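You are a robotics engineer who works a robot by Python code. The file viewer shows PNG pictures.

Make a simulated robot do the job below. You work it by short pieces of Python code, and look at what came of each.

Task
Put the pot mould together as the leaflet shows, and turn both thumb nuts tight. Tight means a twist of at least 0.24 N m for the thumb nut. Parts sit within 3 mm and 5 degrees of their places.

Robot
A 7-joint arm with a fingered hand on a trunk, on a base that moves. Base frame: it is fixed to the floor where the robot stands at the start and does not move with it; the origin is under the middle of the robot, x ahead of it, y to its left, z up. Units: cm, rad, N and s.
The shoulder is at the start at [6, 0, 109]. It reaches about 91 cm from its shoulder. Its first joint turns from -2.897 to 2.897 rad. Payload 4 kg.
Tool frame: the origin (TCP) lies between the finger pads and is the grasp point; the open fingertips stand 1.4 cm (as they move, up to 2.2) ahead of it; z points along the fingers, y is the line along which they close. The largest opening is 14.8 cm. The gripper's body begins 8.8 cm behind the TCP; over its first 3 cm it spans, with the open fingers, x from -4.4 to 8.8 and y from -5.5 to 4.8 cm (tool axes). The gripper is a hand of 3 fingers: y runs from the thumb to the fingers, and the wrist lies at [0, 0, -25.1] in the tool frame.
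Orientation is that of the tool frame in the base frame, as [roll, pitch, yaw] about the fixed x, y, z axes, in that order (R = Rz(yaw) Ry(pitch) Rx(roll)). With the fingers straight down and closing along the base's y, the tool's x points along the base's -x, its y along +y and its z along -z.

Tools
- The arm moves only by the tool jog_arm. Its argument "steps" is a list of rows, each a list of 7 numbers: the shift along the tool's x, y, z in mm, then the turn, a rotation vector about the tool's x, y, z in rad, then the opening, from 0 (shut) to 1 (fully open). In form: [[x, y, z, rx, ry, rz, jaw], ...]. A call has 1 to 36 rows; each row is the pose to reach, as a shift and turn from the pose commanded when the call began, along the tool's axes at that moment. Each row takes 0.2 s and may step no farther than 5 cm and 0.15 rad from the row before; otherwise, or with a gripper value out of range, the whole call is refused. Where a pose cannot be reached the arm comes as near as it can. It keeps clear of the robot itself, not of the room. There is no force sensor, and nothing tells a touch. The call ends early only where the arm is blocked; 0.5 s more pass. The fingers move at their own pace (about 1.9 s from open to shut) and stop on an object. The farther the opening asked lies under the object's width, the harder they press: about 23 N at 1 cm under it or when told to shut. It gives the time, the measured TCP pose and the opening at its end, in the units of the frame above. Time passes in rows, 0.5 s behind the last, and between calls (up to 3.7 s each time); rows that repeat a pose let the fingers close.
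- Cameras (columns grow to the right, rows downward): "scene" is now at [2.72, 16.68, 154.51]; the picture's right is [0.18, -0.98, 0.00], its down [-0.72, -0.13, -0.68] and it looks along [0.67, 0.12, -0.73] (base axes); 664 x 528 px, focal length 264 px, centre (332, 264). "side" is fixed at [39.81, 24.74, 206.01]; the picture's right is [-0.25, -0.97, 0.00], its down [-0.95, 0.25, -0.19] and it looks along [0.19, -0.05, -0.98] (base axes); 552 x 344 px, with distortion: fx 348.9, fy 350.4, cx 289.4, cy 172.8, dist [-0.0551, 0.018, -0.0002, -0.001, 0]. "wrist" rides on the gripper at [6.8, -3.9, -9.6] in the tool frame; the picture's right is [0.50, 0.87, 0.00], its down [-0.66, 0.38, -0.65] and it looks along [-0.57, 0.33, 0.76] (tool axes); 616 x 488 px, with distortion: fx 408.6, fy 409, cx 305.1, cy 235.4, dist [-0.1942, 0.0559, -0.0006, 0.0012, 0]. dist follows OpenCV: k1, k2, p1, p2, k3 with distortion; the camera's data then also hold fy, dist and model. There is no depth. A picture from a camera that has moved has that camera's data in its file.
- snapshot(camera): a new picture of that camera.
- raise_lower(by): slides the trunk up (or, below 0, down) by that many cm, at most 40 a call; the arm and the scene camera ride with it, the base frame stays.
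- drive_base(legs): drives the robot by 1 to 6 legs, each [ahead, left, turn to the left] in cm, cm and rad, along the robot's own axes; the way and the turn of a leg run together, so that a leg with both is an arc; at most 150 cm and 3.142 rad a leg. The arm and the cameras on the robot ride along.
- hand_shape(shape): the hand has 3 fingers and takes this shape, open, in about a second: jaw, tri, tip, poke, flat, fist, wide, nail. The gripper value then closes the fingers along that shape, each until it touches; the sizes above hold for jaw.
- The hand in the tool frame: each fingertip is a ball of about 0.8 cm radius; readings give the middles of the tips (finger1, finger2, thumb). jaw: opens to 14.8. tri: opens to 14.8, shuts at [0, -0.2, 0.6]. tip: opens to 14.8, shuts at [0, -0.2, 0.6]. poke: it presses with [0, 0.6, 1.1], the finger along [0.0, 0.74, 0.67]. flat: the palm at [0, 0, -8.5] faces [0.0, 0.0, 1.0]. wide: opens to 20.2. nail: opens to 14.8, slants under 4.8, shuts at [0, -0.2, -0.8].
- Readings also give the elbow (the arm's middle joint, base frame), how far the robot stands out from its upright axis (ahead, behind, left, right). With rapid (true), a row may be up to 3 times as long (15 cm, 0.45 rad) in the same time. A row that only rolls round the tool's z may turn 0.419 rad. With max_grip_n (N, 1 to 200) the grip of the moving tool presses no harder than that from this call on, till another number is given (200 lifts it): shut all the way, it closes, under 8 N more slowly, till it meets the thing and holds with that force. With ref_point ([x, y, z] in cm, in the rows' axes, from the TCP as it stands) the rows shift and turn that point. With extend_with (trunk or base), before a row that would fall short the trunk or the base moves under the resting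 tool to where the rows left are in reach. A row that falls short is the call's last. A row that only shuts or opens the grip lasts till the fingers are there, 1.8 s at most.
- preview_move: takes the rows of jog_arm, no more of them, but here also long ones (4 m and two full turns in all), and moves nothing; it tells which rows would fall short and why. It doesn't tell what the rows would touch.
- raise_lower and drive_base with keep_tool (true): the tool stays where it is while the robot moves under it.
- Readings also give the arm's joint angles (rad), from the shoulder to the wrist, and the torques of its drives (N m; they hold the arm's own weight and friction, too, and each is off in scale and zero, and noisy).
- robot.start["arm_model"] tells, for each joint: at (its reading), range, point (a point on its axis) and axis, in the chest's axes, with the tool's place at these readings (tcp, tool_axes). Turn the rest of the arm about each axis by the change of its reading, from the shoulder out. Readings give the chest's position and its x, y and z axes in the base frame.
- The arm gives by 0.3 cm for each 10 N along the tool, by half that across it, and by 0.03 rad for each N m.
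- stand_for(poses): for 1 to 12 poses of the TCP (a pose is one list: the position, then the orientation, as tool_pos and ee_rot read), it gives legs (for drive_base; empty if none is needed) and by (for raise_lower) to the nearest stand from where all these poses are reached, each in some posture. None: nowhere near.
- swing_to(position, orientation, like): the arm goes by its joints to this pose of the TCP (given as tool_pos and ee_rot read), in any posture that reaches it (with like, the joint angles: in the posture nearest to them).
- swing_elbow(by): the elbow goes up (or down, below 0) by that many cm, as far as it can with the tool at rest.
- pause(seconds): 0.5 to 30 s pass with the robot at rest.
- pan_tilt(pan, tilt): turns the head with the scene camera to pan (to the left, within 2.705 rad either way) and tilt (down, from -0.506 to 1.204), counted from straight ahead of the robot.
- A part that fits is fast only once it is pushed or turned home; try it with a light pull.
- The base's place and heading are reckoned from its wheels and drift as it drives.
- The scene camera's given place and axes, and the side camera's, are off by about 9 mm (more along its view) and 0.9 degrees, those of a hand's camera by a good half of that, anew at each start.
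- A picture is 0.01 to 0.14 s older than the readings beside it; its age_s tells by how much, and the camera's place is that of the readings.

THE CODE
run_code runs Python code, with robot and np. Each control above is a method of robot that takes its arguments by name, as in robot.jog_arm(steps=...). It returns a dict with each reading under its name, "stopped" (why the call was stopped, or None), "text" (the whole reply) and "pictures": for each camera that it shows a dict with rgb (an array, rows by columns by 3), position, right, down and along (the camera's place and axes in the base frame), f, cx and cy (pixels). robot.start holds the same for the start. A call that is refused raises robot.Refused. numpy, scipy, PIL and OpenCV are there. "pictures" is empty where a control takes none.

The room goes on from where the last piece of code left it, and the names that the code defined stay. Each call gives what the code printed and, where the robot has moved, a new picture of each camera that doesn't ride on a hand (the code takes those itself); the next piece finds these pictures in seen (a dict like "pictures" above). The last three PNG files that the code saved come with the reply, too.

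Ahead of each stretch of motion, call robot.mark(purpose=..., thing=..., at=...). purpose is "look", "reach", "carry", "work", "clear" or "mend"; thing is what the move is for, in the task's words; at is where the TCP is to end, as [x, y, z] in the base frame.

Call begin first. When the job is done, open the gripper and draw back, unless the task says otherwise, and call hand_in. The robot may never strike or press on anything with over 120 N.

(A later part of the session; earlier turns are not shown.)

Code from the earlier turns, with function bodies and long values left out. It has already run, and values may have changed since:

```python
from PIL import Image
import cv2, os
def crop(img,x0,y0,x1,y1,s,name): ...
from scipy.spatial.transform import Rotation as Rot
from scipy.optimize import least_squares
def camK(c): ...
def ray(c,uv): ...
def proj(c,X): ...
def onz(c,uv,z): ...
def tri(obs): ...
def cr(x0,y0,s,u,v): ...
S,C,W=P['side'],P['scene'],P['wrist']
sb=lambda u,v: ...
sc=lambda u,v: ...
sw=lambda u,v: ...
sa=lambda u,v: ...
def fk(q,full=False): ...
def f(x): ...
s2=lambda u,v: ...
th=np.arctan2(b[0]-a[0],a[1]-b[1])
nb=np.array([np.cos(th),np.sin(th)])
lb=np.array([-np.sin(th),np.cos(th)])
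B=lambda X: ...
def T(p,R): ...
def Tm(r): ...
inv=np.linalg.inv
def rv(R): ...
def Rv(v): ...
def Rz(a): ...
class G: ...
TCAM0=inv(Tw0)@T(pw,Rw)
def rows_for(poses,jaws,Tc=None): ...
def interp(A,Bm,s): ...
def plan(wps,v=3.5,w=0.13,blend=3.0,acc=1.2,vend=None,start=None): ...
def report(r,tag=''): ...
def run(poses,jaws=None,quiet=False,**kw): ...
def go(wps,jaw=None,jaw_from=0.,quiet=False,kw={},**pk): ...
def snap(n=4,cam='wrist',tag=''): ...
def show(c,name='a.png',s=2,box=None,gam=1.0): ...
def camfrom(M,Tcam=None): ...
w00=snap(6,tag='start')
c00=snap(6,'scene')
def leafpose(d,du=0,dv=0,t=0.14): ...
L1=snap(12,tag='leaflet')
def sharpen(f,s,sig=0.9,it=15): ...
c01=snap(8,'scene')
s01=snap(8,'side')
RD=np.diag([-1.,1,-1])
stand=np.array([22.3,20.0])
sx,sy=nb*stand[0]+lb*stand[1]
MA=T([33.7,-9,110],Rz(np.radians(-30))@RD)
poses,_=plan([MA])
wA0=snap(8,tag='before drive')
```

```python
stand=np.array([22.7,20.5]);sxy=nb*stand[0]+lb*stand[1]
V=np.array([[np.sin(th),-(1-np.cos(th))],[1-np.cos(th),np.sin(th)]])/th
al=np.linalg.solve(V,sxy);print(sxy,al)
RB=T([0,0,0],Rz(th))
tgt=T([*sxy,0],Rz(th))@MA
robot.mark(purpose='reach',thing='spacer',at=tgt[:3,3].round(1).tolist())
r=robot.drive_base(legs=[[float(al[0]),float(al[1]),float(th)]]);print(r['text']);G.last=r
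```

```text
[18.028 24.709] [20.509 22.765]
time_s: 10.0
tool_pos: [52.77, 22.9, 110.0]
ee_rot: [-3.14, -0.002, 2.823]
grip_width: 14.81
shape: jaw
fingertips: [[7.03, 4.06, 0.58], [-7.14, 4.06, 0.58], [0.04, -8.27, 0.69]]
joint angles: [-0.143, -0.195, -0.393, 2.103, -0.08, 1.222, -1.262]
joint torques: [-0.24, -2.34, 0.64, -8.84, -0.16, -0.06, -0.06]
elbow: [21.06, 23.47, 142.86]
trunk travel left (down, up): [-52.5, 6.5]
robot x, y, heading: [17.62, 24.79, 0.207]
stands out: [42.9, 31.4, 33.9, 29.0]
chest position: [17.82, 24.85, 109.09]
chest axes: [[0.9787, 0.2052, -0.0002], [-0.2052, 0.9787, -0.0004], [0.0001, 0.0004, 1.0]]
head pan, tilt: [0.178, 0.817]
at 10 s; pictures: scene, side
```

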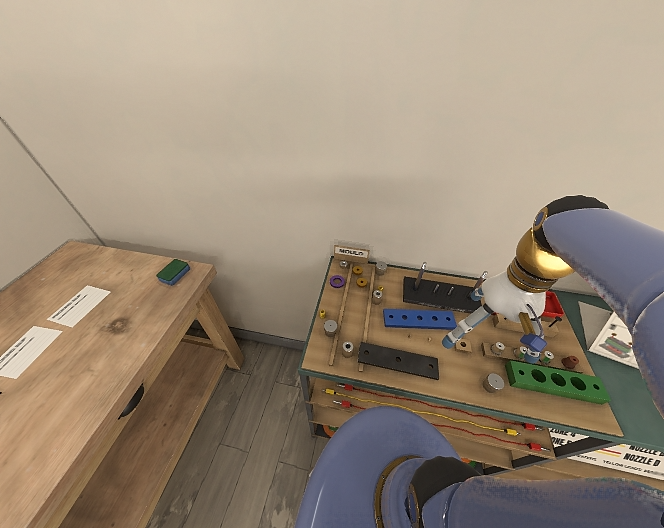

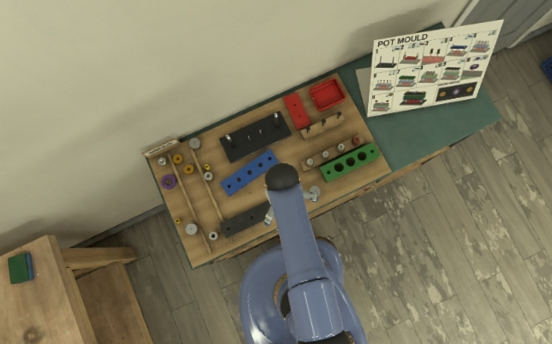

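```python
for c in G.shots:
    if c['cam']=='wrist':
        K,d,R,p=camK(c);X=T(p,R)
        for nm in('Tc','Tm'):
            D=inv(c[nm])@X;print(c['id'],nm,D[:3,3],rv(TCAM0[:3,:3].T@D[:3,:3])*1000)
RBi=inv(RB)
def Tm(r): return RBi@T(r['tool_pos'],Rot.from_euler('xyz',r['ee_rot']).as_matrix())
def tobench(c):
    for k in('position','right','down','along'): c[k]=RBi[:3,:3]@np.array(c[k],float)
    return c
def snap(n=6,cam='wrist',tag=''):
    cs=[robot.snapshot(camera=cam)['pictures'][cam] for i in range(n)]
    c=dict(cs[-1]);c['f32']=np.mean([x['rgb'].astype(np.float32) for x in cs],0);c['rgb']=c['f32'].round().astype(np.uint8)
    tobench(c)
    c['Tc']=G.Tc.copy();c['Tm']=Tm(G.last);c['r']={k:v for k,v in G.last.items() if k!='pictures'};c['tag']=tag;c['cam']=cam
    G.shots.append(c);c['id']=len(G.shots)-1;return c
for c in G.shots:
    tobench(c);c['Tc']=RBi@c['Tc'];c['Tm']=RBi@c['Tm'];c['pre']=True
def report(r,tag=''):
    M=Tm(r);e=M[:3,3]-G.Tc[:3,3];er=rv(M[:3,:3]@G.Tc[:3,:3].T)
    print(tag,'t',r['time_s'],'pos',M[:3,3].round(2),'err',e.round(2),er.round(3),'w',r['grip_width'],'tips',r['fingertips'],'stop',r['stopped'])
def mark(purpose,thing,M):
    p=M[:3,3] if np.ndim(M)==2 else np.array(M,float)
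    robot.mark(purpose=purpose,thing=thing,at=(RB[:3,:3]@p).round(1).tolist())
def pose(p,phi,tilt=(0,0,0)): return T(p,Rv(tilt)@Rz(np.radians(phi))@RD)
G.Tc=Tm(G.last);G.log=[]
wA=snap(8,tag='A');cA=snap(4,'scene');sA=snap(4,'side')
K,d,R,p=camK(wA);print(Tm(G.last)); print(T(p,R)@inv(TCAM0))
def view(c,name='a.png',s=2.4,box=None,sh=8):
    F=np.rot90(c['f32'],2) if c['cam']=='wrist' else c['f32']
    if box: F=F[box[1]:box[3],box[0]:box[2]]
    Image.fromarray(sharpen(F.copy(),s,0.8 if c['cam']!='scene' else 0.4,sh).astype(np.uint8)).save(name)
view(wA)
```

```text
0 Tc [ 6.77 -3.75 -9.55] [ 0.796 -1.431 -0.454]
0 Tm [ 6.728 -3.739 -9.504] [0. 0. 0.]
3 Tc [ 6.802 -4.023 -9.623] [ 4.305  0.743 -0.091]
3 Tm [ 6.804 -3.745 -9.758] [ 1.029 -0.288  0.698]
4 Tc [ 6.802 -4.023 -9.623] [ 4.305  0.743 -0.091]
4 Tm [ 6.804 -3.745 -9.758] [ 1.029 -0.288  0.698]
7 Tc [ 6.901 -3.788 -9.69 ] [-0.231 -1.464  2.924]
7 Tm [ 6.91  -3.871 -9.755] [ 2.94  -1.483 -2.365]
[[ -0.866   0.501  -0.003  56.338]
 [  0.501   0.866  -0.     11.624]
 [  0.002  -0.002  -1.    110.   ]
 [  0.      0.      0.      1.   ]]
[[ -0.865   0.501  -0.003  56.34 ]
 [  0.501   0.865  -0.002  11.672]
 [  0.002  -0.003  -1.    110.31 ]
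 [  0.      0.      0.      1.   ]]
at 10 s; pictures: a.png
```

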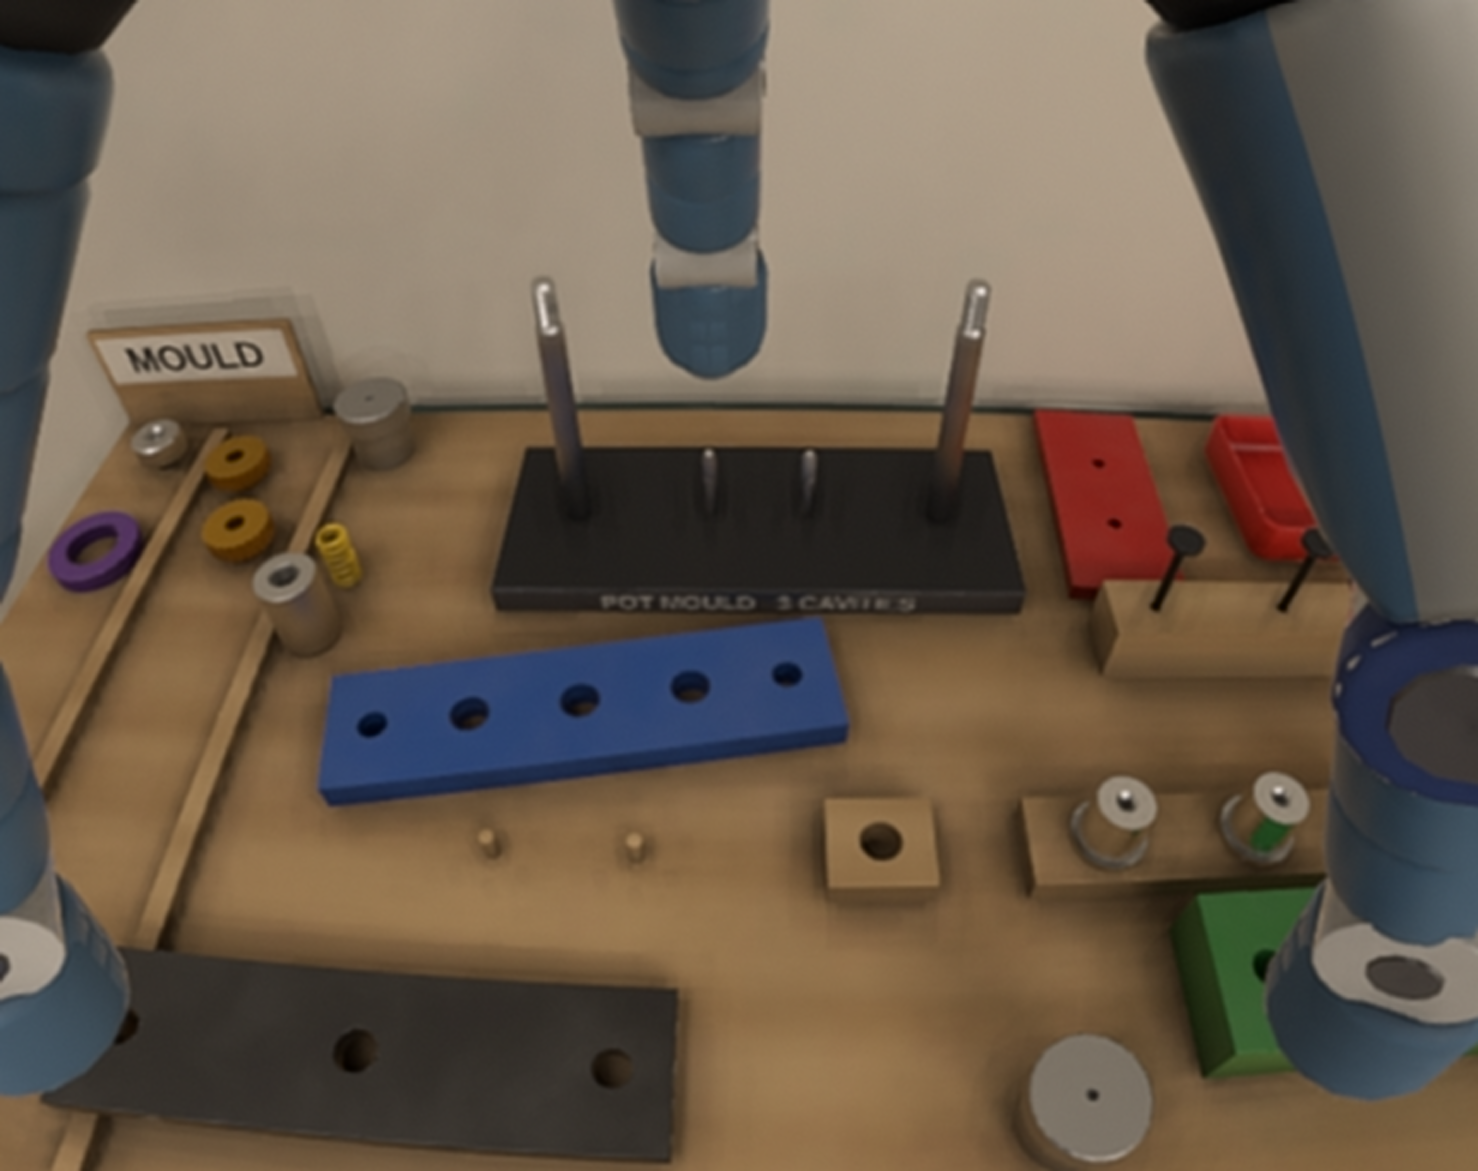

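```python
mark('reach','spacer',[57.1,37.9,95])
go([pose([55.5,28,103],-4)])
wB=snap(8,tag='B');view(wB)
```

```text
t 12.2 pos [ 55.61  28.09 102.78] err [ 0.11  0.09 -0.22] [-0.002 -0.004  0.   ] w 14.81 tips [[7.03, 4.06, 0.58], [-7.14, 4.06, 0.58], [0.04, -8.27, 0.69]] stop None
at 12 s; pictures: scene, side, a.png
```

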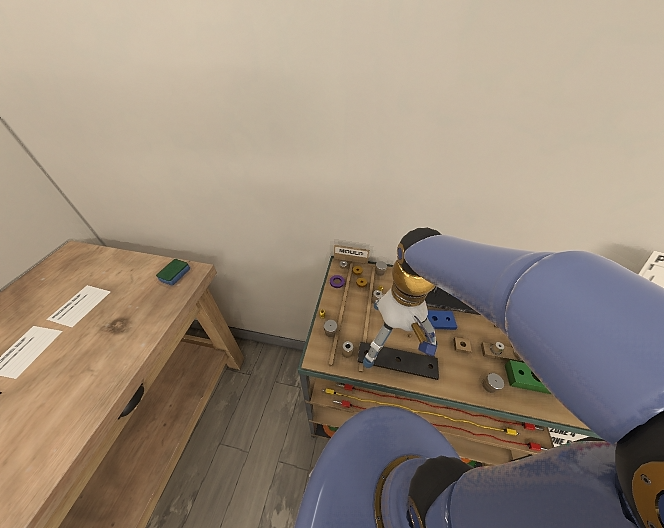

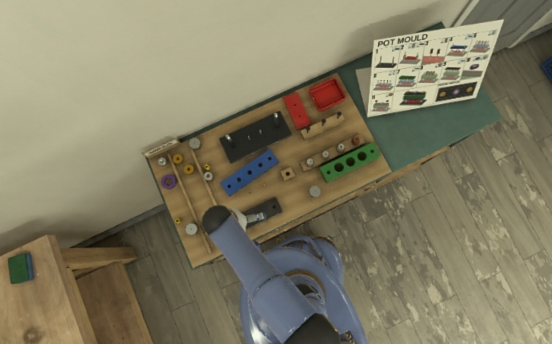

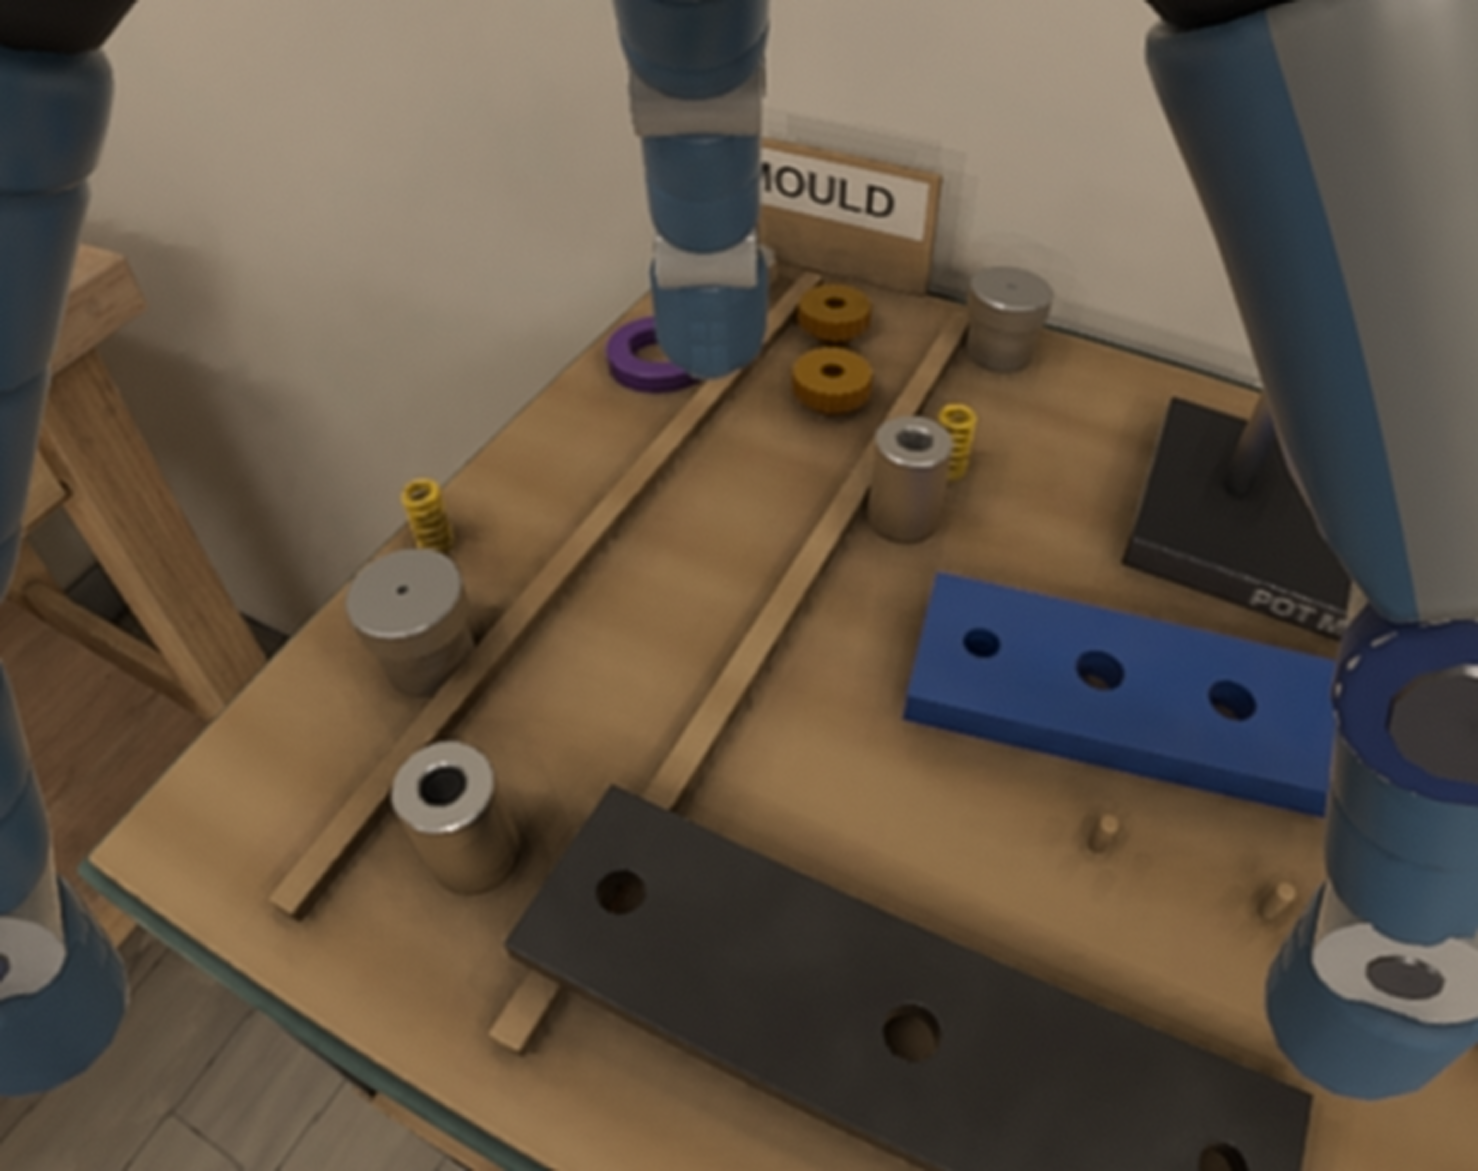

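```python
def dv(U,V,s=2.4,x0=0,y0=0): return np.array([615-(x0+(U+.5)/s-.5),487-(y0+(V+.5)/s-.5)])
PO={}
PO[wA['id']]={k:dv(*v) for k,v in dict(b1=(372,724),b2=(469,713),b3=(579,700),b4=(690,686),b5=(787,674),bBL=(332,675),bFL=(320,787),bFR=(847,725),bBR=(823,618),t2=(356,1050),t3=(612,1069),tBR=(677,990),tFR=(671,1158),tFL=(45,1100),
 BBL=(526,448),BBR=(991,452),BFL=(496,588),BFR=(1022,592),postL=(543,283),postR=(979,286),nut1=(234,456),nut2=(234,523),plugA=(369,398),plugC=(1092,1095),spcA=(284,576),sprA=(332,535),r1=(1098,463),r2=(1114,523),sgL=(89,331),sgR=(292,320),peg1=(486,836),peg2=(635,840),blk=(881,841),pin1=(1185,540),core1=(1126,802),core2=(1280,798),gBL=(1197,895),ring=(95,545),sprue=(157,434),gp1=(709,453),gp2=(809,454),rBL=(1034,410),rBR=(1134,417)).items()}
PO[wB['id']]={k:dv(*v) for k,v in dict(b1=(981,642),b2=(1100,669),b3=(1232,699),bBL=(938,573),bFL=(906,698),t1=(620,891),t2=(912,1032),tBL=(612,786),tFL=(506,944),tBR=(1312,1097),BBL=(1172,399),BFL=(1127,541),nut1=(835,302),nut2=(832,370),plugA=(1011,286),plugB=(402,590),spcA=(914,440),spcB=(443,786),sprA=(957,413),sprB=(421,490),sgR=(941,175),peg1=(1109,823),peg2=(1286,891),matFL=(88,860)).items()}
PO[wA0['id']]={k:dv(*v) for k,v in dict(b4=(94,436),b5=(160,418),bBR=(197,386),BBR=(361,269),BFR=(348,346),postR=(240,130),r1=(444,262),r2=(439,296),pin1=(404,268),pin2=(510,253),pin3=(617,239),core1=(331,429),core2=(447,411),core3=(564,393),g1=(411,510),g2=(495,496),g3=(589,483),g4=(684,470),g5=(766,458),gBL=(372,478),gFL=(368,560),plugC=(243,582),blk=(189,495),gp1=(122,291),gp2=(188,280),rBL=(412,237),rBR=(488,231),tBR=(44,599)).items()}
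PO[w00['id']]={k:dv(*v,2.8,20,80) for k,v in dict(b1=(567,372),b2=(639,380),b3=(723,389),b4=(808,398),b5=(885,408),t1=(335,517),t2=(488,569),t3=(656,624),nut1=(517,165),nut2=(506,215),plugA=(634,142),plugB=(211,375),plugC=(978,717),spcA=(533,254),spcB=(233,467),postR=(1094,131),r1=(1227,315),pin1=(1224,366),pin2=(1349,395),pin3=(1470,427),core1=(1098,544),core2=(1232,579),core3=(1366,611),g1=(1168,693),g2=(1263,717),g3=(1370,745),blk=(907,533),BBR=(1130,284),BFL=(687,300),BFR=(1105,392),tBL=(337,470),tBR=(721,590),tFR=(674,686),ring=(394,209),sprue=(460,140),sprA=(575,236),sprB=(224,320),gp1=(876,232),gp2=(955,247),sgL=(424,45),sgR=(584,66),gBL=(1131,632),matFL=(29,558)).items()}
def Tg(c):
    K,d,R,p=camK(c);return T(p,R)
def T6(x): return T(x[:3],Rv(x[3:6]))
FX,FY,CX,CY=W['f'],W['fy'],W['cx'],W['cy'];DD=np.array(W['dist'])
def pw_(Tcam,X):
    Xc=(np.asarray(X,float)-Tcam[:3,3])@Tcam[:3,:3]
    x=Xc[...,0]/Xc[...,2];y=Xc[...,1]/Xc[...,2];r2=x*x+y*y;k=1+DD[0]*r2+DD[1]*r2*r2
    return np.stack([FX*(x*k+2*DD[2]*x*y+DD[3]*(r2+2*x*x))+CX,FY*(y*k+DD[2]*(r2+2*y*y)+2*DD[3]*x*y)+CY],-1)
from collections import Counter
cnt=Counter(k for d in PO.values() for k in d);names=[k for k in cnt if cnt[k]>1];ids=list(PO)
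X0=np.array([tri([(G.shots[i],PO[i][k]) for i in ids if k in PO[i]])[0] for k in names])
def res(x):
    out=[x[:3]/0.4,x[3:6]/0.007,x[6:8]/1,x[8:9]/0.01,x[9:9+6*len(ids)]/np.tile([.05,.05,.05,.001,.001,.001],len(ids))]
    X=x[9+6*len(ids):].reshape(-1,3)
    for n,i in enumerate(ids):
        c=G.shots[i];M=Tg(c)@T6(x[:6])@T6(x[9+6*n:15+6*n])
        if c.get('pre'): M=T([x[6],x[7],0],Rz(x[8]))@M
        ks=[j for j,k in enumerate(names) if k in PO[i]]
        out.append(((pw_(M,X[ks])-np.array([PO[i][names[j]] for j in ks]))/0.4).ravel())
    return np.concatenate(out)
r=least_squares(res,np.r_[np.zeros(9+6*len(ids)),X0.ravel()],loss='soft_l1');x=r.x
print(x[:9],x[9:9+6*len(ids)].reshape(-1,6),np.sqrt(np.mean(r.fun[9+6*len(ids):]**2))*.4)
print(np.sqrt(np.diag(inv(r.jac.T@r.jac)))[:9])
PX=dict(zip(names,x[9+6*len(ids):].reshape(-1,3)));x_rough=x
for k in names: print(k,PX[k].round(2))
```

```text
[-0.228  0.269  0.239 -0.007  0.009  0.002  0.626  0.128 -0.003] [[-0.033 -0.09   0.033  0.001 -0.    -0.001]
 [ 0.02   0.042 -0.     0.     0.     0.   ]
 [ 0.015  0.019 -0.008 -0.001  0.     0.001]
 [-0.008 -0.002 -0.017 -0.001 -0.    -0.   ]] 0.27379591227573846
[0.264 0.386 0.416 0.004 0.006 0.006 0.226 0.244 0.002]
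b1 [70.29 26.71 88.05]
b2 [70.9  22.81 88.04]
b3 [71.63 18.44 87.98]
b4 [72.13 14.01 88.21]
b5 [72.77 10.13 88.12]
bBL [72.53 28.98 88.18]
bFL [67.37 28.23 87.75]
bBR [75.84  8.53 87.96]
t2 [57.49 24.39 88.06]
t3 [57.3  15.98 87.86]
tBR [60.12 14.06 87.4 ]
tFR [54.57 13.99 88.04]
tFL [54.88 34.61 88.46]
BBL [87.02 22.92 88.11]
BBR [86.93 -0.61 87.88]
BFL [78.21 23.11 87.28]
BFR [77.63 -0.49 87.67]
postR [ 82.04   2.8  100.25]
nut1 [86.64 38.63 88.46]
nut2 [81.66 36.73 88.35]
plugA [88.71 31.08 90.3 ]
plugC [55.6   1.65 90.41]
spcA [76.08 31.39 90.54]
sprA [79.78 30.74 89.32]
r1 [86.54 -6.28 87.59]
r2 [82.2  -6.01 87.5 ]
sgL [95.42 50.69 91.21]
sgR [92.26 35.81 93.03]
peg1 [65.52 21.24 87.94]
peg2 [65.54 15.79 87.79]
blk [65.32  6.94 88.06]
pin1 [75.13 -5.47 93.49]
core1 [65.36 -1.46 90.47]
core2 [65.28 -7.36 90.45]
gBL [62.1  -3.55 89.61]
ring [80.53 44.25 88.16]
sprue [93.36 47.95 84.84]
gp1 [82.27 13.4  91.65]
gp2 [82.18  9.01 91.65]
rBL [91.03 -3.84 87.49]
rBR [90.4  -9.33 87.57]
t1 [57.47 32.65 88.67]
tBL [60.35 34.67 88.23]
plugB [62.06 42.92 90.96]
spcB [57.04 37.43 91.06]
sprB [66.67 46.18 90.06]
matFL [50.97 48.64 86.78]
pin2 [ 75.15 -11.39  93.44]
pin3 [ 75.13 -17.33  93.36]
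core3 [ 65.26 -13.26  90.51]
g1 [59.44 -5.5  89.52]
g2 [59.42 -9.44 89.54]
g3 [ 59.28 -13.86  89.59]
at 12 s; pictures: none, as the robot has not moved
```

```python
go([pose([57.05,37.45,96.5],15)],jaw=0.42,v=2.5)
wC=snap(8,tag='C');view(wC);sC=snap(3,'side');cC=snap(3,'scene')
```

```text
t 13.9 pos [57.14 37.59 96.18] err [ 0.09  0.14 -0.32] [0.    0.001 0.001] w 6.4 tips [[3.33, 1.9, 0.58], [-3.29, 1.89, 0.59], [0.0, -4.23, 0.62]] stop None
at 14 s; pictures: scene, side, a.png
```

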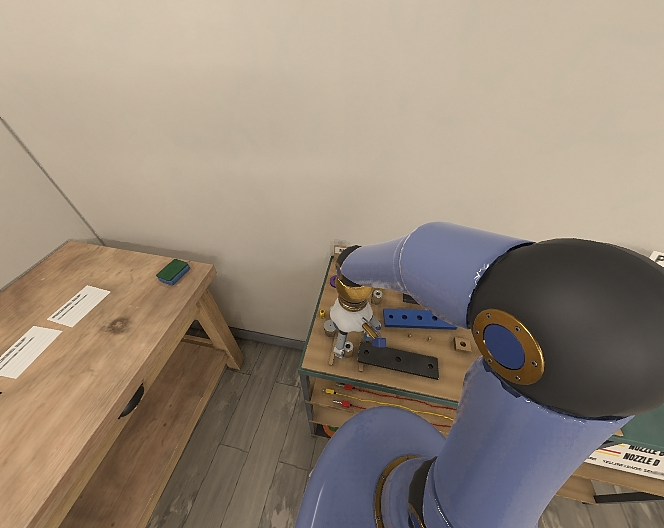

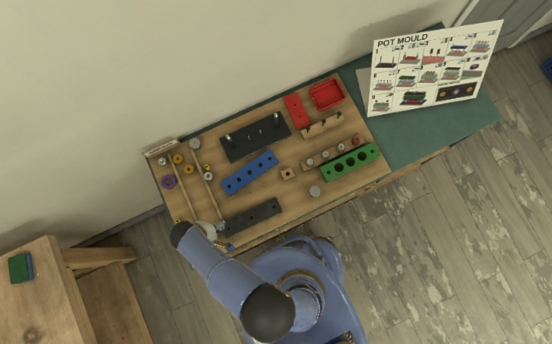

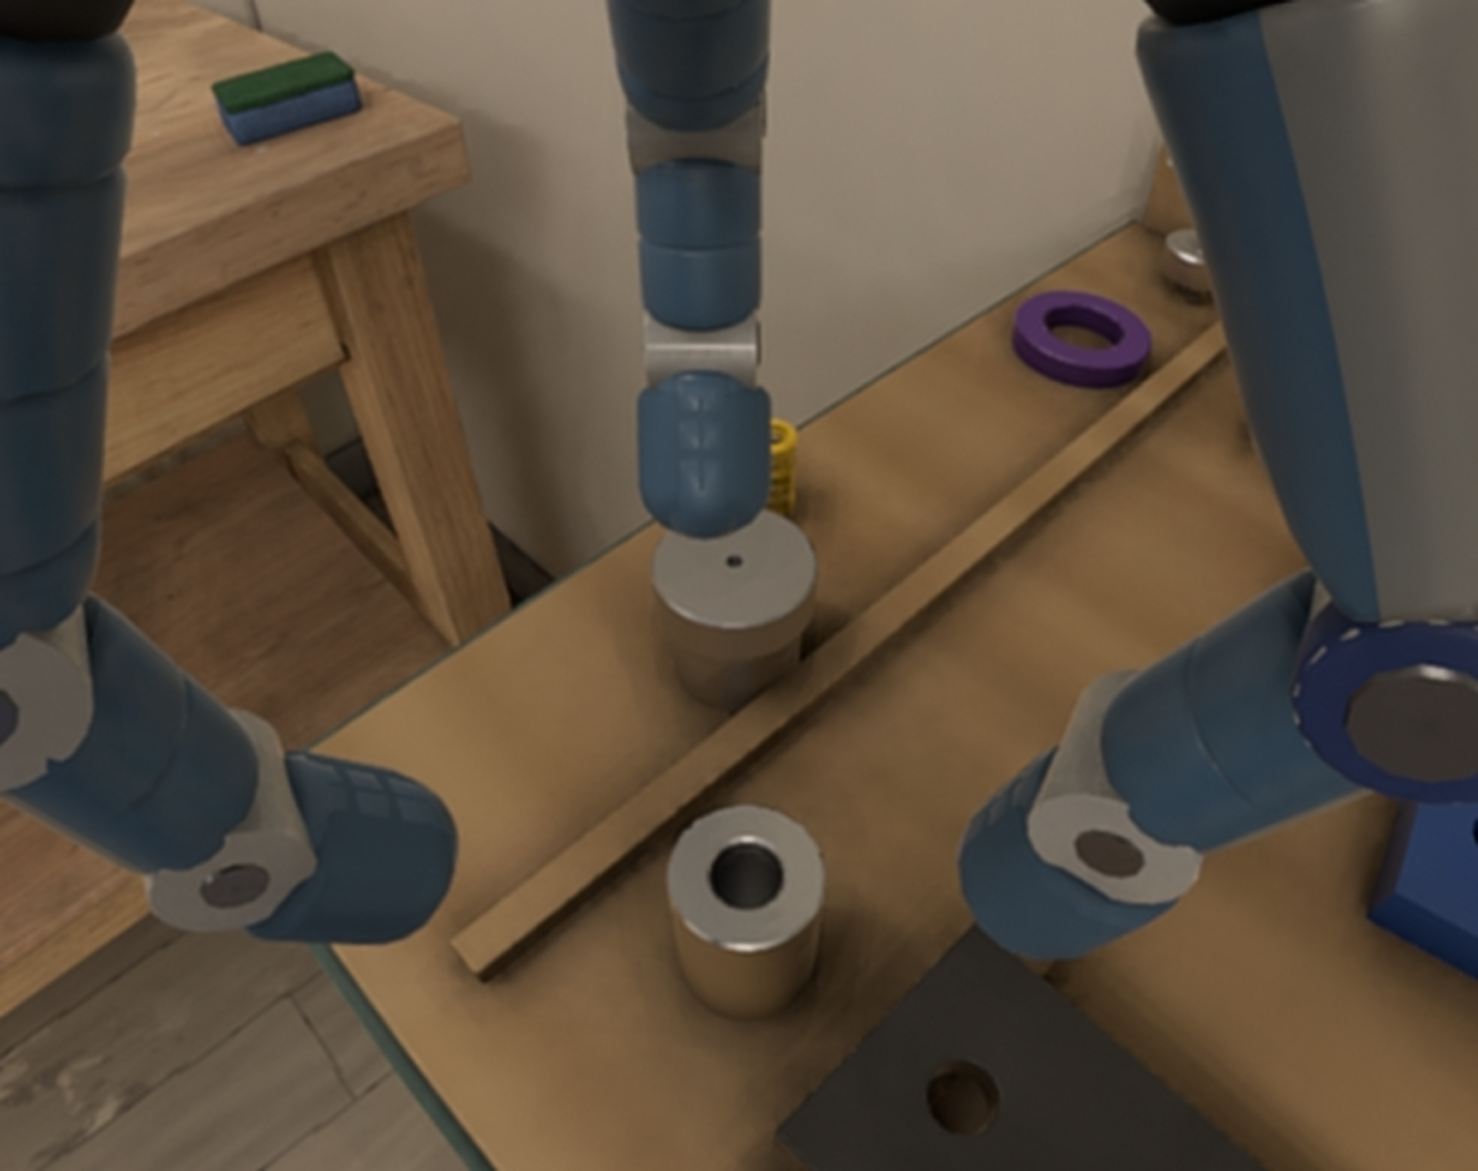

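```python
cam_t=dict(W);X_=T([6.8,-3.85,-9.62],TCAM0[:3,:3])@T6(x_rough[:6]);cam_t.update(position=X_[:3,3],right=X_[:3,0],down=X_[:3,1],along=X_[:3,2])
def onplane(c,uv,n,d):
    p,v=ray(c,uv);n=np.array(n,float);return p+v*(d-p@n)/(v@n)
for nm,uv in [('open knuckle',(1462,725)),('open distal',(1404,976)),('C knuckle',(1432,720)),('C distal',(1108,853))]:
    print(nm,onplane(cam_t,dv(*uv),[1,0,0],0.95))
n1=np.array([0.5,-0.866,0])
for nm,uv in [('C f1 knuckle',(-20,720)),('C f1 distal',(235,886))]:
    X=onplane(cam_t,dv(*uv),n1,0.9);print(nm,np.hypot(*(X-0.9*n1)[:2]),X[2])
def circ_on(im,uv,r,s,col=(255,0,0)):
    cv2.circle(im,(int(((615-uv[0])+.5)*s*16),int(((487-uv[1])+.5)*s*16)),int(r*s*16),col,1,cv2.LINE_AA,4)
ims=[]
for c in (wB,wC):
    im=cv2.resize(np.rot90(c['rgb'],2).copy(),None,fx=2,fy=2,interpolation=cv2.INTER_CUBIC)
    for t in c['r']['fingertips']:
        t=np.array(t);v=t-X_[:3,3];v/=np.linalg.norm(v);a=np.cross(v,[0,0,1]);a/=np.linalg.norm(a);b=np.cross(v,a)
        for an in np.linspace(0,6.28,60): circ_on(im,pw_(X_,t+0.8*(a*np.cos(an)+b*np.sin(an))),0.3,2)
    ims.append(im)
Image.fromarray(ims[0]).save('a.png');Image.fromarray(ims[1]).save('b.png')
print(G.last['text'])
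```

```text
open knuckle [ 0.95  -6.45  -4.443]
open distal [ 0.95  -7.754 -1.203]
C knuckle [ 0.95  -6.259 -4.376]
C distal [ 0.95  -4.737 -1.06 ]
C f1 knuckle 6.58781875399567 -4.564545222497029
C f1 distal 5.986955696883499 -1.4189765743552591
time_s: 13.9
tool_pos: [48.24, 48.48, 96.18]
ee_rot: [3.141, -0.001, -2.673]
grip_width: 6.4
shape: jaw
fingertips: [[3.33, 1.9, 0.58], [-3.29, 1.89, 0.59], [0.0, -4.23, 0.62]]
joint angles: [-0.51, 0.133, 0.03, 2.234, -0.003, 0.777, -1.292]
joint torques: [-0.11, -6.11, 0.23, -7.07, -0.03, -0.17, -0.11]
elbow: [29.78, 31.28, 141.94]
joints allow a turn about the tool's z of: [4.363, -1.745]
trunk travel left (down, up): [-52.5, 6.5]
robot x, y, heading: [17.6, 24.74, 0.207]
stands out: [40.5, 31.4, 33.8, 29.0]
chest position: [17.91, 24.69, 109.16]
chest axes: [[0.9788, 0.205, -0.0001], [-0.205, 0.9788, -0.0002], [0.0001, 0.0002, 1.0]]
head pan, tilt: [0.178, 0.817]
at 14 s; pictures: a.png, b.png
```

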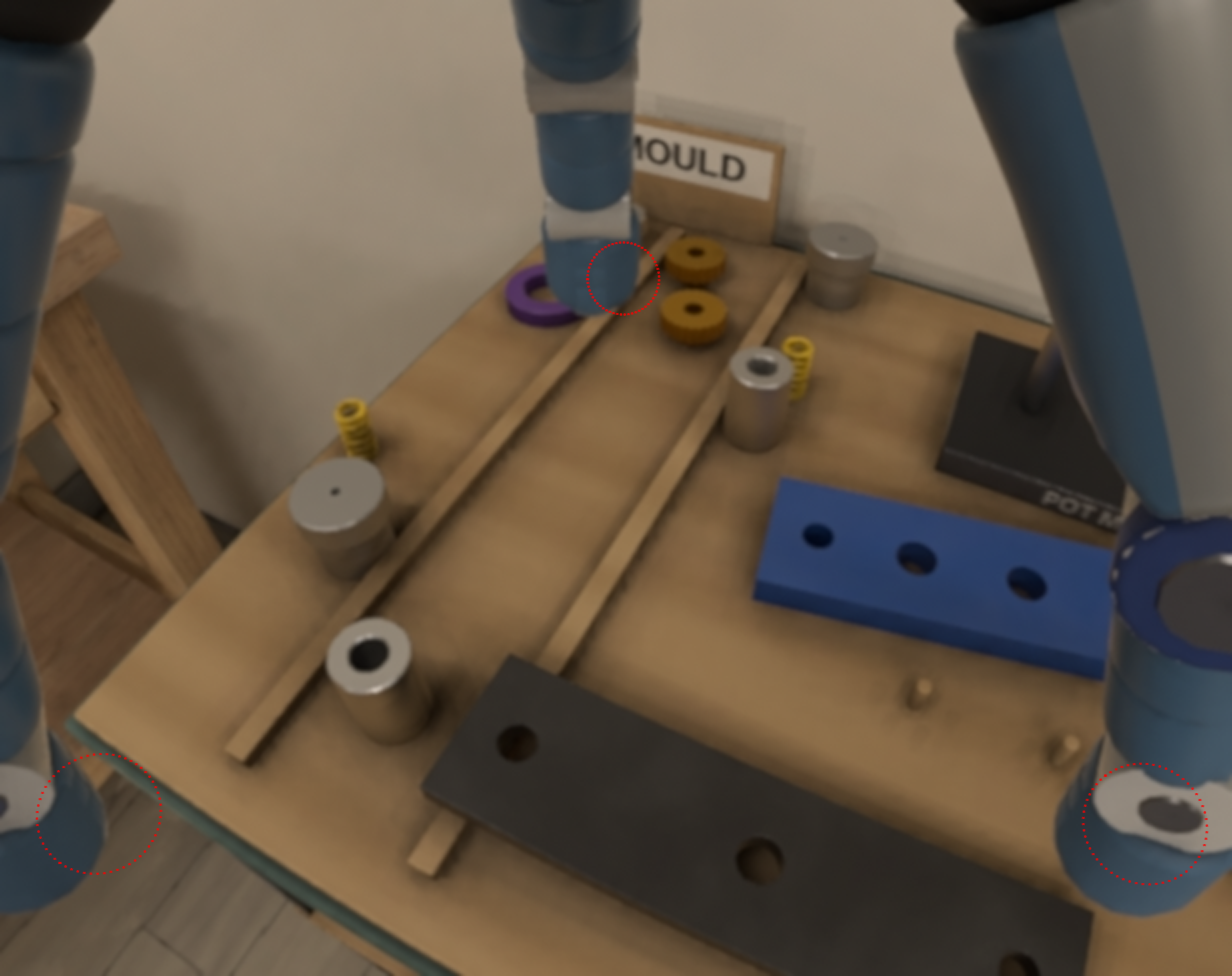

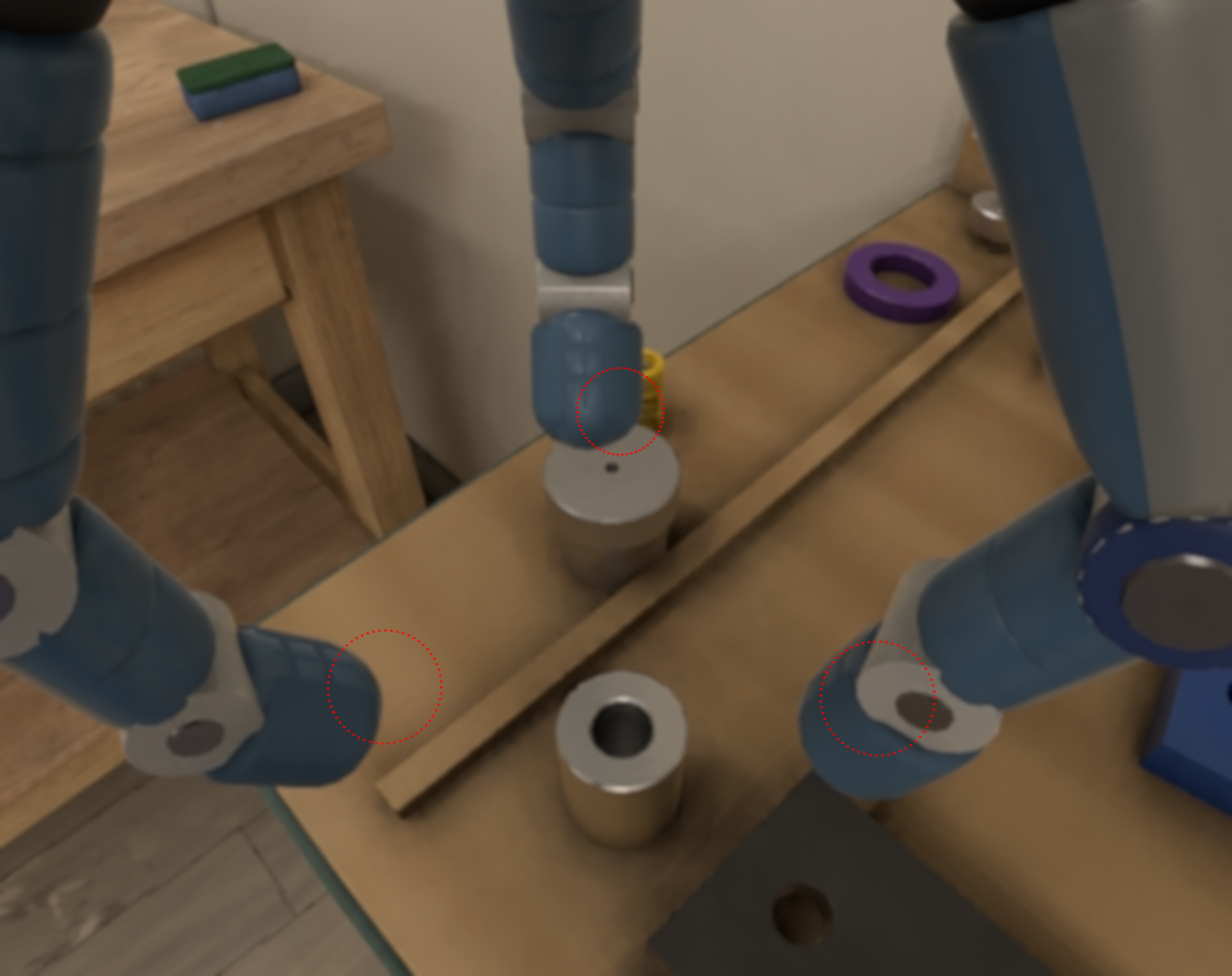

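```python
src=r'''
import numpy as np, cv2
from scipy.ndimage import map_coordinates
import scipy.sparse as sp
# ---------- parameters
PV={};PP={};FIX=set()
def par(n,v,s=None,mean=None):
    PV[n]=float(v);PP[n]=(float(v if mean is None else mean),1.0 if s is None else s)
class Rec(dict):
    def __init__(s,d): s.d=d;s.used=set()
    def __getitem__(s,k): s.used.add(k);return s.d[k]
def val(p,e): 
    if isinstance(e,str): return p[e]
    if callable(e): return e(p)
    return e
def Rs(v):
    t=np.sqrt(v[0]*v[0]+v[1]*v[1]+v[2]*v[2]);K=np.array([[0,-v[2],v[1]],[v[2],0,-v[0]],[-v[1],v[0],0.]])
    if t<1e-9: return np.eye(3)+K
    return np.eye(3)+np.sin(t)/t*K+(1-np.cos(t))/t/t*K@K
def P6(p,n): return T([p[n+'0'],p[n+'1'],p[n+'2']],Rs([p[n+'3'],p[n+'4'],p[n+'5']]))
def camT(p,c):
    M=c['Tg']@P6(p,'s%d_'%c['id'])@P6(p,'m')
    if c.get('pre'): M=T([p['od0'],p['od1'],0],Rs([0,0,p['od2']]))@M
    return M
def toolT(p,c): return c['Tg']@P6(p,'s%d_'%c['id'])@G.TNi
# ---------- shapes: ('c',x,y,z,r,mode) circle; ('l',A,B,normal or None) line; ('s',x,y,z0,z1,r0,r1) side of a cone
TY={};SOL={};INST={}
def inst(name,ty,x,y,z='zt',yaw=0.,tilt=None,frm=0,held=False,s=1.0,sz=0.5,syaw=0.1):
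    par(name+'.x',x,s);par(name+'.y',y,s)
    I=dict(name=name,ty=ty,frm=frm,to=10**9,held=held,z=z,tilt=tilt is not None)
    if not(isinstance(z,str) or callable(z)): par(name+'.z',z,sz);I['z']=name+'.z'
    par(name+'.a',yaw,syaw)
    if tilt is not None: par(name+'.tx',tilt[0],tilt[2]);par(name+'.ty',tilt[1],tilt[2])
    INST[name]=I;return I
FLIP=np.diag([-1.,1,-1,1])
def objT(p,I,c=None):
    n=I['name'];R=Rs([0,0,p[n+'.a']])
    if I['tilt']: R=Rs([p[n+'.tx'],p[n+'.ty'],0])@R
    M=T([p[n+'.x'],p[n+'.y'],val(p,I['z'])],R)
    if I['held'] and c is not None: M=toolT(p,c)@FLIP@M
    if I.get('on'): M=objT(p,INST[I['on']],c)@M
    return M
def fpts(p,f,t,cl):
    if f[0]=='c':
        x,y,z,r=[val(p,e) for e in f[1:5]]
        return np.stack([x+r*np.cos(t),y+r*np.sin(t),z+0*t],1)
    if f[0]=='l':
        A=np.array([val(p,e) for e in f[1]]);B_=np.array([val(p,e) for e in f[2]]);return A+t[:,None]*(B_-A)
    if f[0]=='s':
        x,y,z0,z1,r0,r1=[val(p,e) for e in f[1:7]];sg=np.sign(t);t=np.abs(t)
        d=np.hypot(cl[0]-x,cl[1]-y);a=np.arctan2(cl[1]-y,cl[0]-x);rc=r0+(r1-r0)*(cl[2]-z0)/(z1-z0)
        a=a+sg*np.arccos(np.clip(rc/d,-1,1));r=r0+(r1-r0)*t
        return np.stack([x+r*np.cos(a),y+r*np.sin(a),z0+(z1-z0)*t],1)
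def fworld(p,c,I,f,t):
    Mc=camT(p,c);M=objT(p,I,c);cl=(Mc[:3,3]-M[:3,3])@M[:3,:3]
    return Mc,fpts(p,f,t,cl)@M[:3,:3].T+M[:3,3]
def fpix(p,c,I,f,t):
    Mc,X=fworld(p,c,I,f,t);return pw_(Mc,X)
def active(c): return [I for I in INST.values() if I['frm']<=c['id']<=I['to']]
def finger_caps(tips):
    out=[]
    for t in tips:
        t=np.array(t,float);r=np.hypot(t[0],t[1]);e=np.array([t[0]/r,t[1]/r,0]);Z=np.array([0,0,1.])
        rk=np.interp(r,[0.8,2,4,8.2],G.RK);k=e*rk+Z*-4.4;b=e*3.7+Z*-10;d=t+(k-t)*0.36
        out+=[(b,k,1.25),(k,d,1.15),(d,t,1.15)]
    return out
def occluded(c,X,skip=None):
    Mc=camT(PV,c);v=Mc[:3,3]-X;L=np.linalg.norm(v,axis=1);v/=L[:,None]
    s=np.r_[np.arange(0.25,3,0.1),np.arange(3,22,0.3)];Q=X[:,None]+v[:,None]*np.minimum(s[None],L[:,None])[...,None];occ=np.zeros(len(X),bool)
    for I in active(c):
        M=objT(PV,I,c);q=(Q-M[:3,3])@M[:3,:3];g=-0.06 if I is skip else 0.08
        for so in SOL.get(I['ty'],[]):
            a=[val(PV,e) for e in so[1:]]
            if so[0]=='c': ins=(np.hypot(q[...,0]-a[0],q[...,1]-a[1])<a[4]+g)&(q[...,2]>a[2])&(q[...,2]<a[3]+g)
            else: ins=(np.abs(q[...,0]-a[0])<a[4]/2+g)&(np.abs(q[...,1]-a[1])<a[5]/2+g)&(q[...,2]>a[2])&(q[...,2]<a[3]+g)
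            occ|=ins.any(1)
    Mt=toolT(PV,c) if not c.get('pre') else Mc@inv(G.TN@P6(PV,'m'))
    Xt=(X-Mt[:3,3])@Mt[:3,:3];ct=(Mc[:3,3]-Mt[:3,3])@Mt[:3,:3]
    for a,b,r in finger_caps(c['r']['fingertips']):
        for w in np.linspace(0,1,9):
            o=a+(b-a)*w;d=Xt-ct;Ln=np.linalg.norm(d,axis=1);d=d/Ln[:,None];u=np.clip(d@(o-ct),0,Ln-0.0)
            occ|=np.linalg.norm(ct+d*u[:,None]-o,axis=1)<r
    return occ
def samples(c,I,f):
    Mc=camT(PV,c);M=objT(PV,I,c);cl=(Mc[:3,3]-M[:3,3])@M[:3,:3]
    if f[0]=='c':
        x,y,z,r=[val(PV,e) for e in f[1:5]];D=np.linalg.norm(cl-[x,y,z]);n=int(np.clip(2*np.pi*r*FX/D/2.5,10,48))
        a=np.arctan2(cl[1]-y,cl[0]-x);t=a+np.linspace(0,2*np.pi,n,endpoint=False);k=np.cos(t-a)
        m=f[5];t=t[{'all':k>-2,'front':k>0.25,'back':k<0.0}[m]]
    elif f[0]=='l':
        A=np.array([val(PV,e) for e in f[1]]);B_=np.array([val(PV,e) for e in f[2]])
        if f[3] is not None:
            w=cl-(A+B_)/2
            if np.dot(f[3],w)/np.linalg.norm(w)<0.15: return np.zeros(0)
        Ln=np.linalg.norm(A-B_);n=int(np.clip(Ln*FX/np.linalg.norm(cl-(A+B_)/2)/5,3,40));e=min(0.25,0.3/Ln);t=np.linspace(e,1-e,n)
    else:
        z0,z1=val(PV,f[3]),val(PV,f[4]);n=int(np.clip((z1-z0)*3,3,20));t=np.linspace(0.12,0.88,n);t=np.r_[t,-t]
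    return t
OBS={}
def measure(c,R=2.5,only=None,thr=2.0):
    if 'sm' not in c: c['sm']=cv2.GaussianBlur(c['f32'],(0,0),0.5)
    im=c['sm'];res_=[o for o in OBS.get(c['id'],[]) if only is not None and o['I']['name'] not in only]
    for I in active(c):
        if only is not None and I['name'] not in only: continue
        if I['name'] in c.get('skip',()): continue
        Mc=camT(PV,c);o=objT(PV,I,c)[:3,3];oc=(o-Mc[:3,3])@Mc[:3,:3]
        if oc[2]<-5: continue
        cand=[]
        for fi,f in enumerate(TY[I['ty']]):
            t=samples(c,I,f)
            if len(t)==0: continue
            Mc,X=fworld(PV,c,I,f,t);Xc=(X-Mc[:3,3])@Mc[:3,:3];u=pw_(Mc,X)
            ok=(Xc[:,2]>2)&(np.hypot(Xc[:,0],Xc[:,1])<1.2*Xc[:,2])&(u[:,0]>6)&(u[:,0]<609)&(u[:,1]>6)&(u[:,1]<481)
            if ok.sum()>=3: cand.append((fi,f,t[ok],X[ok],u[ok]))
        if not cand: continue
        occ=occluded(c,np.vstack([a[3] for a in cand]),I);k0=0
        for fi,f,t,X,u in cand:
            ok=~occ[k0:k0+len(t)];k0+=len(t)
            if ok.sum()<3: continue
            t=t[ok];u=u[ok];tg=fpix(PV,c,I,f,t+1e-3)-u;tg/=np.linalg.norm(tg,axis=1)[:,None];n=np.stack([-tg[:,1],tg[:,0]],1)
            s=np.arange(-R-0.75,R+0.76,0.25);prof=0
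            for w in(-0.8,0,0.8):
                q=u[:,None]+n[:,None]*s[None,:,None]+tg[:,None]*w
                prof=prof+np.stack([map_coordinates(im[...,ch],[q[...,1],q[...,0]],order=1,mode='nearest') for ch in range(3)],-1)/3
            g=np.linalg.norm(prof[:,4:]-prof[:,:-4],axis=-1)/np.sqrt(3);ss=s[2:-2]
            pk=(g[:,1:-1]>=g[:,:-2])&(g[:,1:-1]>g[:,2:]);sc_=np.where(pk,g[:,1:-1]*np.exp(-0.5*(ss[1:-1]/(0.6*R))**2),0);j=sc_.argmax(1)+1;ii=np.arange(len(t))
            a,b,d=g[ii,j-1],g[ii,j],g[ii,j+1];off=ss[j]+0.25*0.5*(a-d)/np.minimum(a-2*b+d,-1e-6)
            ok=(sc_.max(1)>0)&(b>thr)
            if ok.sum()<3: continue
            res_.append(dict(c=c,I=I,f=f,fi=fi,t=t[ok],n=n[ok],u=(u+n*off[:,None])[ok],w=np.clip(b[ok]/8,0.3,1)*f[-1]))
    OBS[c['id']]=res_
def ores(p,o): return ((fpix(p,o['c'],o['I'],o['f'],o['t'])-o['u'])*o['n']).sum(1)
EXTRA={}
def solve(ids=None,free=None,it=4,sig=0.6,cau=0.5,verbose=True):
    obs=[o for i in (OBS if ids is None else ids) for o in OBS.get(i,[])];items=[]
    for o in obs: items.append((lambda p,o=o:ores(p,o),o))
    for k,fn in EXTRA.items(): items.append((fn,None))
    deps=[]
    for fn,o in items:
        rc=Rec(PV);fn(rc);deps.append(sorted(k for k in rc.used if k not in FIX and (free is None or free(k))))
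    names=sorted(set(k for d in deps for k in d));ix={k:i for i,k in enumerate(names)};N=len(names)
    for _ in range(it):
        H=np.zeros((N,N));g=np.zeros(N);allr=[]
        for (fn,o),d in zip(items,deps):
            if not d: continue
            r0=np.atleast_1d(fn(PV));J=np.empty((len(r0),len(d)))
            for j,k in enumerate(d):
                v=PV[k];PV[k]=v+1e-5;J[:,j]=(fn(PV)-r0)/1e-5;PV[k]=v
            if o is None: w=np.ones(len(r0))
            else: w=o['w']**2/sig**2/(1+(r0/cau)**2)/max(1,len(r0)/12)**0.5;allr.append(r0)
            ii=[ix[k] for k in d];H[np.ix_(ii,ii)]+=J.T@(J*w[:,None]);g[ii]+=J.T@(w*r0)
        for k,i in ix.items(): H[i,i]+=1/PP[k][1]**2;g[i]+=(PV[k]-PP[k][0])/PP[k][1]**2
        dx=-np.linalg.solve(H,g)
        for k,i in ix.items(): PV[k]+=dx[i]
    G.SD=dict(getattr(G,'SD',{}),**dict(zip(names,np.sqrt(np.diag(np.linalg.inv(H))))))
    if verbose and allr: a=np.abs(np.concatenate(allr));print('fit n',len(a),'median %.2f px'%np.median(a),'>1px %.2f'%(a>1).mean())
def addshot(c,sp_=0.04,sr=0.001):
    c['Tg']=Tg(c)
    for i in range(6): par('s%d_%d'%(c['id'],i),0,sp_ if i<3 else sr)
    OBS[c['id']]=[]
def overlay(c,name='a.png',s=2.4,box=None,meas=True,gam=0.8):
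    x0,y0,x1,y1=box or (0,0,616,488)
    F=np.rot90(c['f32'],2)[y0:y1,x0:x1].copy();im=(255*(sharpen(F,s,0.8,5)/255)**gam).astype(np.uint8)
    def dot(u,col,r):
        cv2.circle(im,(int(((615-u[0]-x0+.5)*s-.5)*16),int(((487-u[1]-y0+.5)*s-.5)*16)),int(r*16),col,-1,cv2.LINE_AA,4)
    for I in active(c):
        for f in TY[I['ty']]:
            t=samples(c,I,f)
            if len(t)==0: continue
            Mc,X=fworld(PV,c,I,f,t);Xc=(X-Mc[:3,3])@Mc[:3,:3];ok=(Xc[:,2]>2)&(np.hypot(Xc[:,0],Xc[:,1])<1.2*Xc[:,2])
            for u in pw_(Mc,X[ok]): dot(u,(255,0,0),0.9)
    if meas:
        for o in OBS.get(c['id'],[]):
            for u in o['u']: dot(u,(0,255,255),0.7)
    Image.fromarray(im).save(name)
def pr(*pre):
    for q in pre: print(q,' '.join('%s=%.3f(%.0f)'%(k[len(q):],PV[k],1000*G.SD.get(k,0)) for k in PV if k.startswith(q)))
'''
open('fit.py','w').write(src);exec(src)
G.RK=[5.0,5.6,6.3,6.5]
Ds=[inv(c['Tm'])@Tg(c) for c in (w00,L1,wA0,wA,wB,wC)]
print(np.array([np.r_[D[:3,3],rv(TCAM0[:3,:3].T@D[:3,:3])*1000] for D in Ds]))
print(np.array([np.r_[(inv(c['Tc'])@Tg(c))[:3,3],rv(TCAM0[:3,:3].T@(inv(c['Tc'])@Tg(c))[:3,:3])*1000] for c in (wA,wB,wC)]))
print(TCAM0, np.degrees(np.arccos(TCAM0[2,2])))
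```

```text
[[ 6.728 -3.739 -9.504  0.    -0.     0.   ]
 [ 6.804 -3.745 -9.758  1.029 -0.288  0.698]
 [ 6.91  -3.871 -9.755  2.94  -1.483 -2.365]
 [ 6.751 -3.678 -9.821  0.89  -1.294 -0.36 ]
 [ 6.749 -3.867 -9.791 -0.446 -1.59   2.248]
 [ 6.71  -3.753 -9.876  1.223 -1.74   0.145]]
[[ 6.751 -3.678 -9.821  0.89  -1.294 -0.36 ]
 [ 6.682 -3.756 -9.55  -3.119 -3.851 -0.296]
 [ 6.579 -3.652 -9.56   1.794 -0.432  0.18 ]]
[[ 0.5   -0.655 -0.566  6.728]
 [ 0.866  0.377  0.328 -3.739]
 [-0.001 -0.655  0.756 -9.504]
 [ 0.     0.     0.     1.   ]] 40.88344431662732
at 14 s; pictures: none, as the robot has not moved
```

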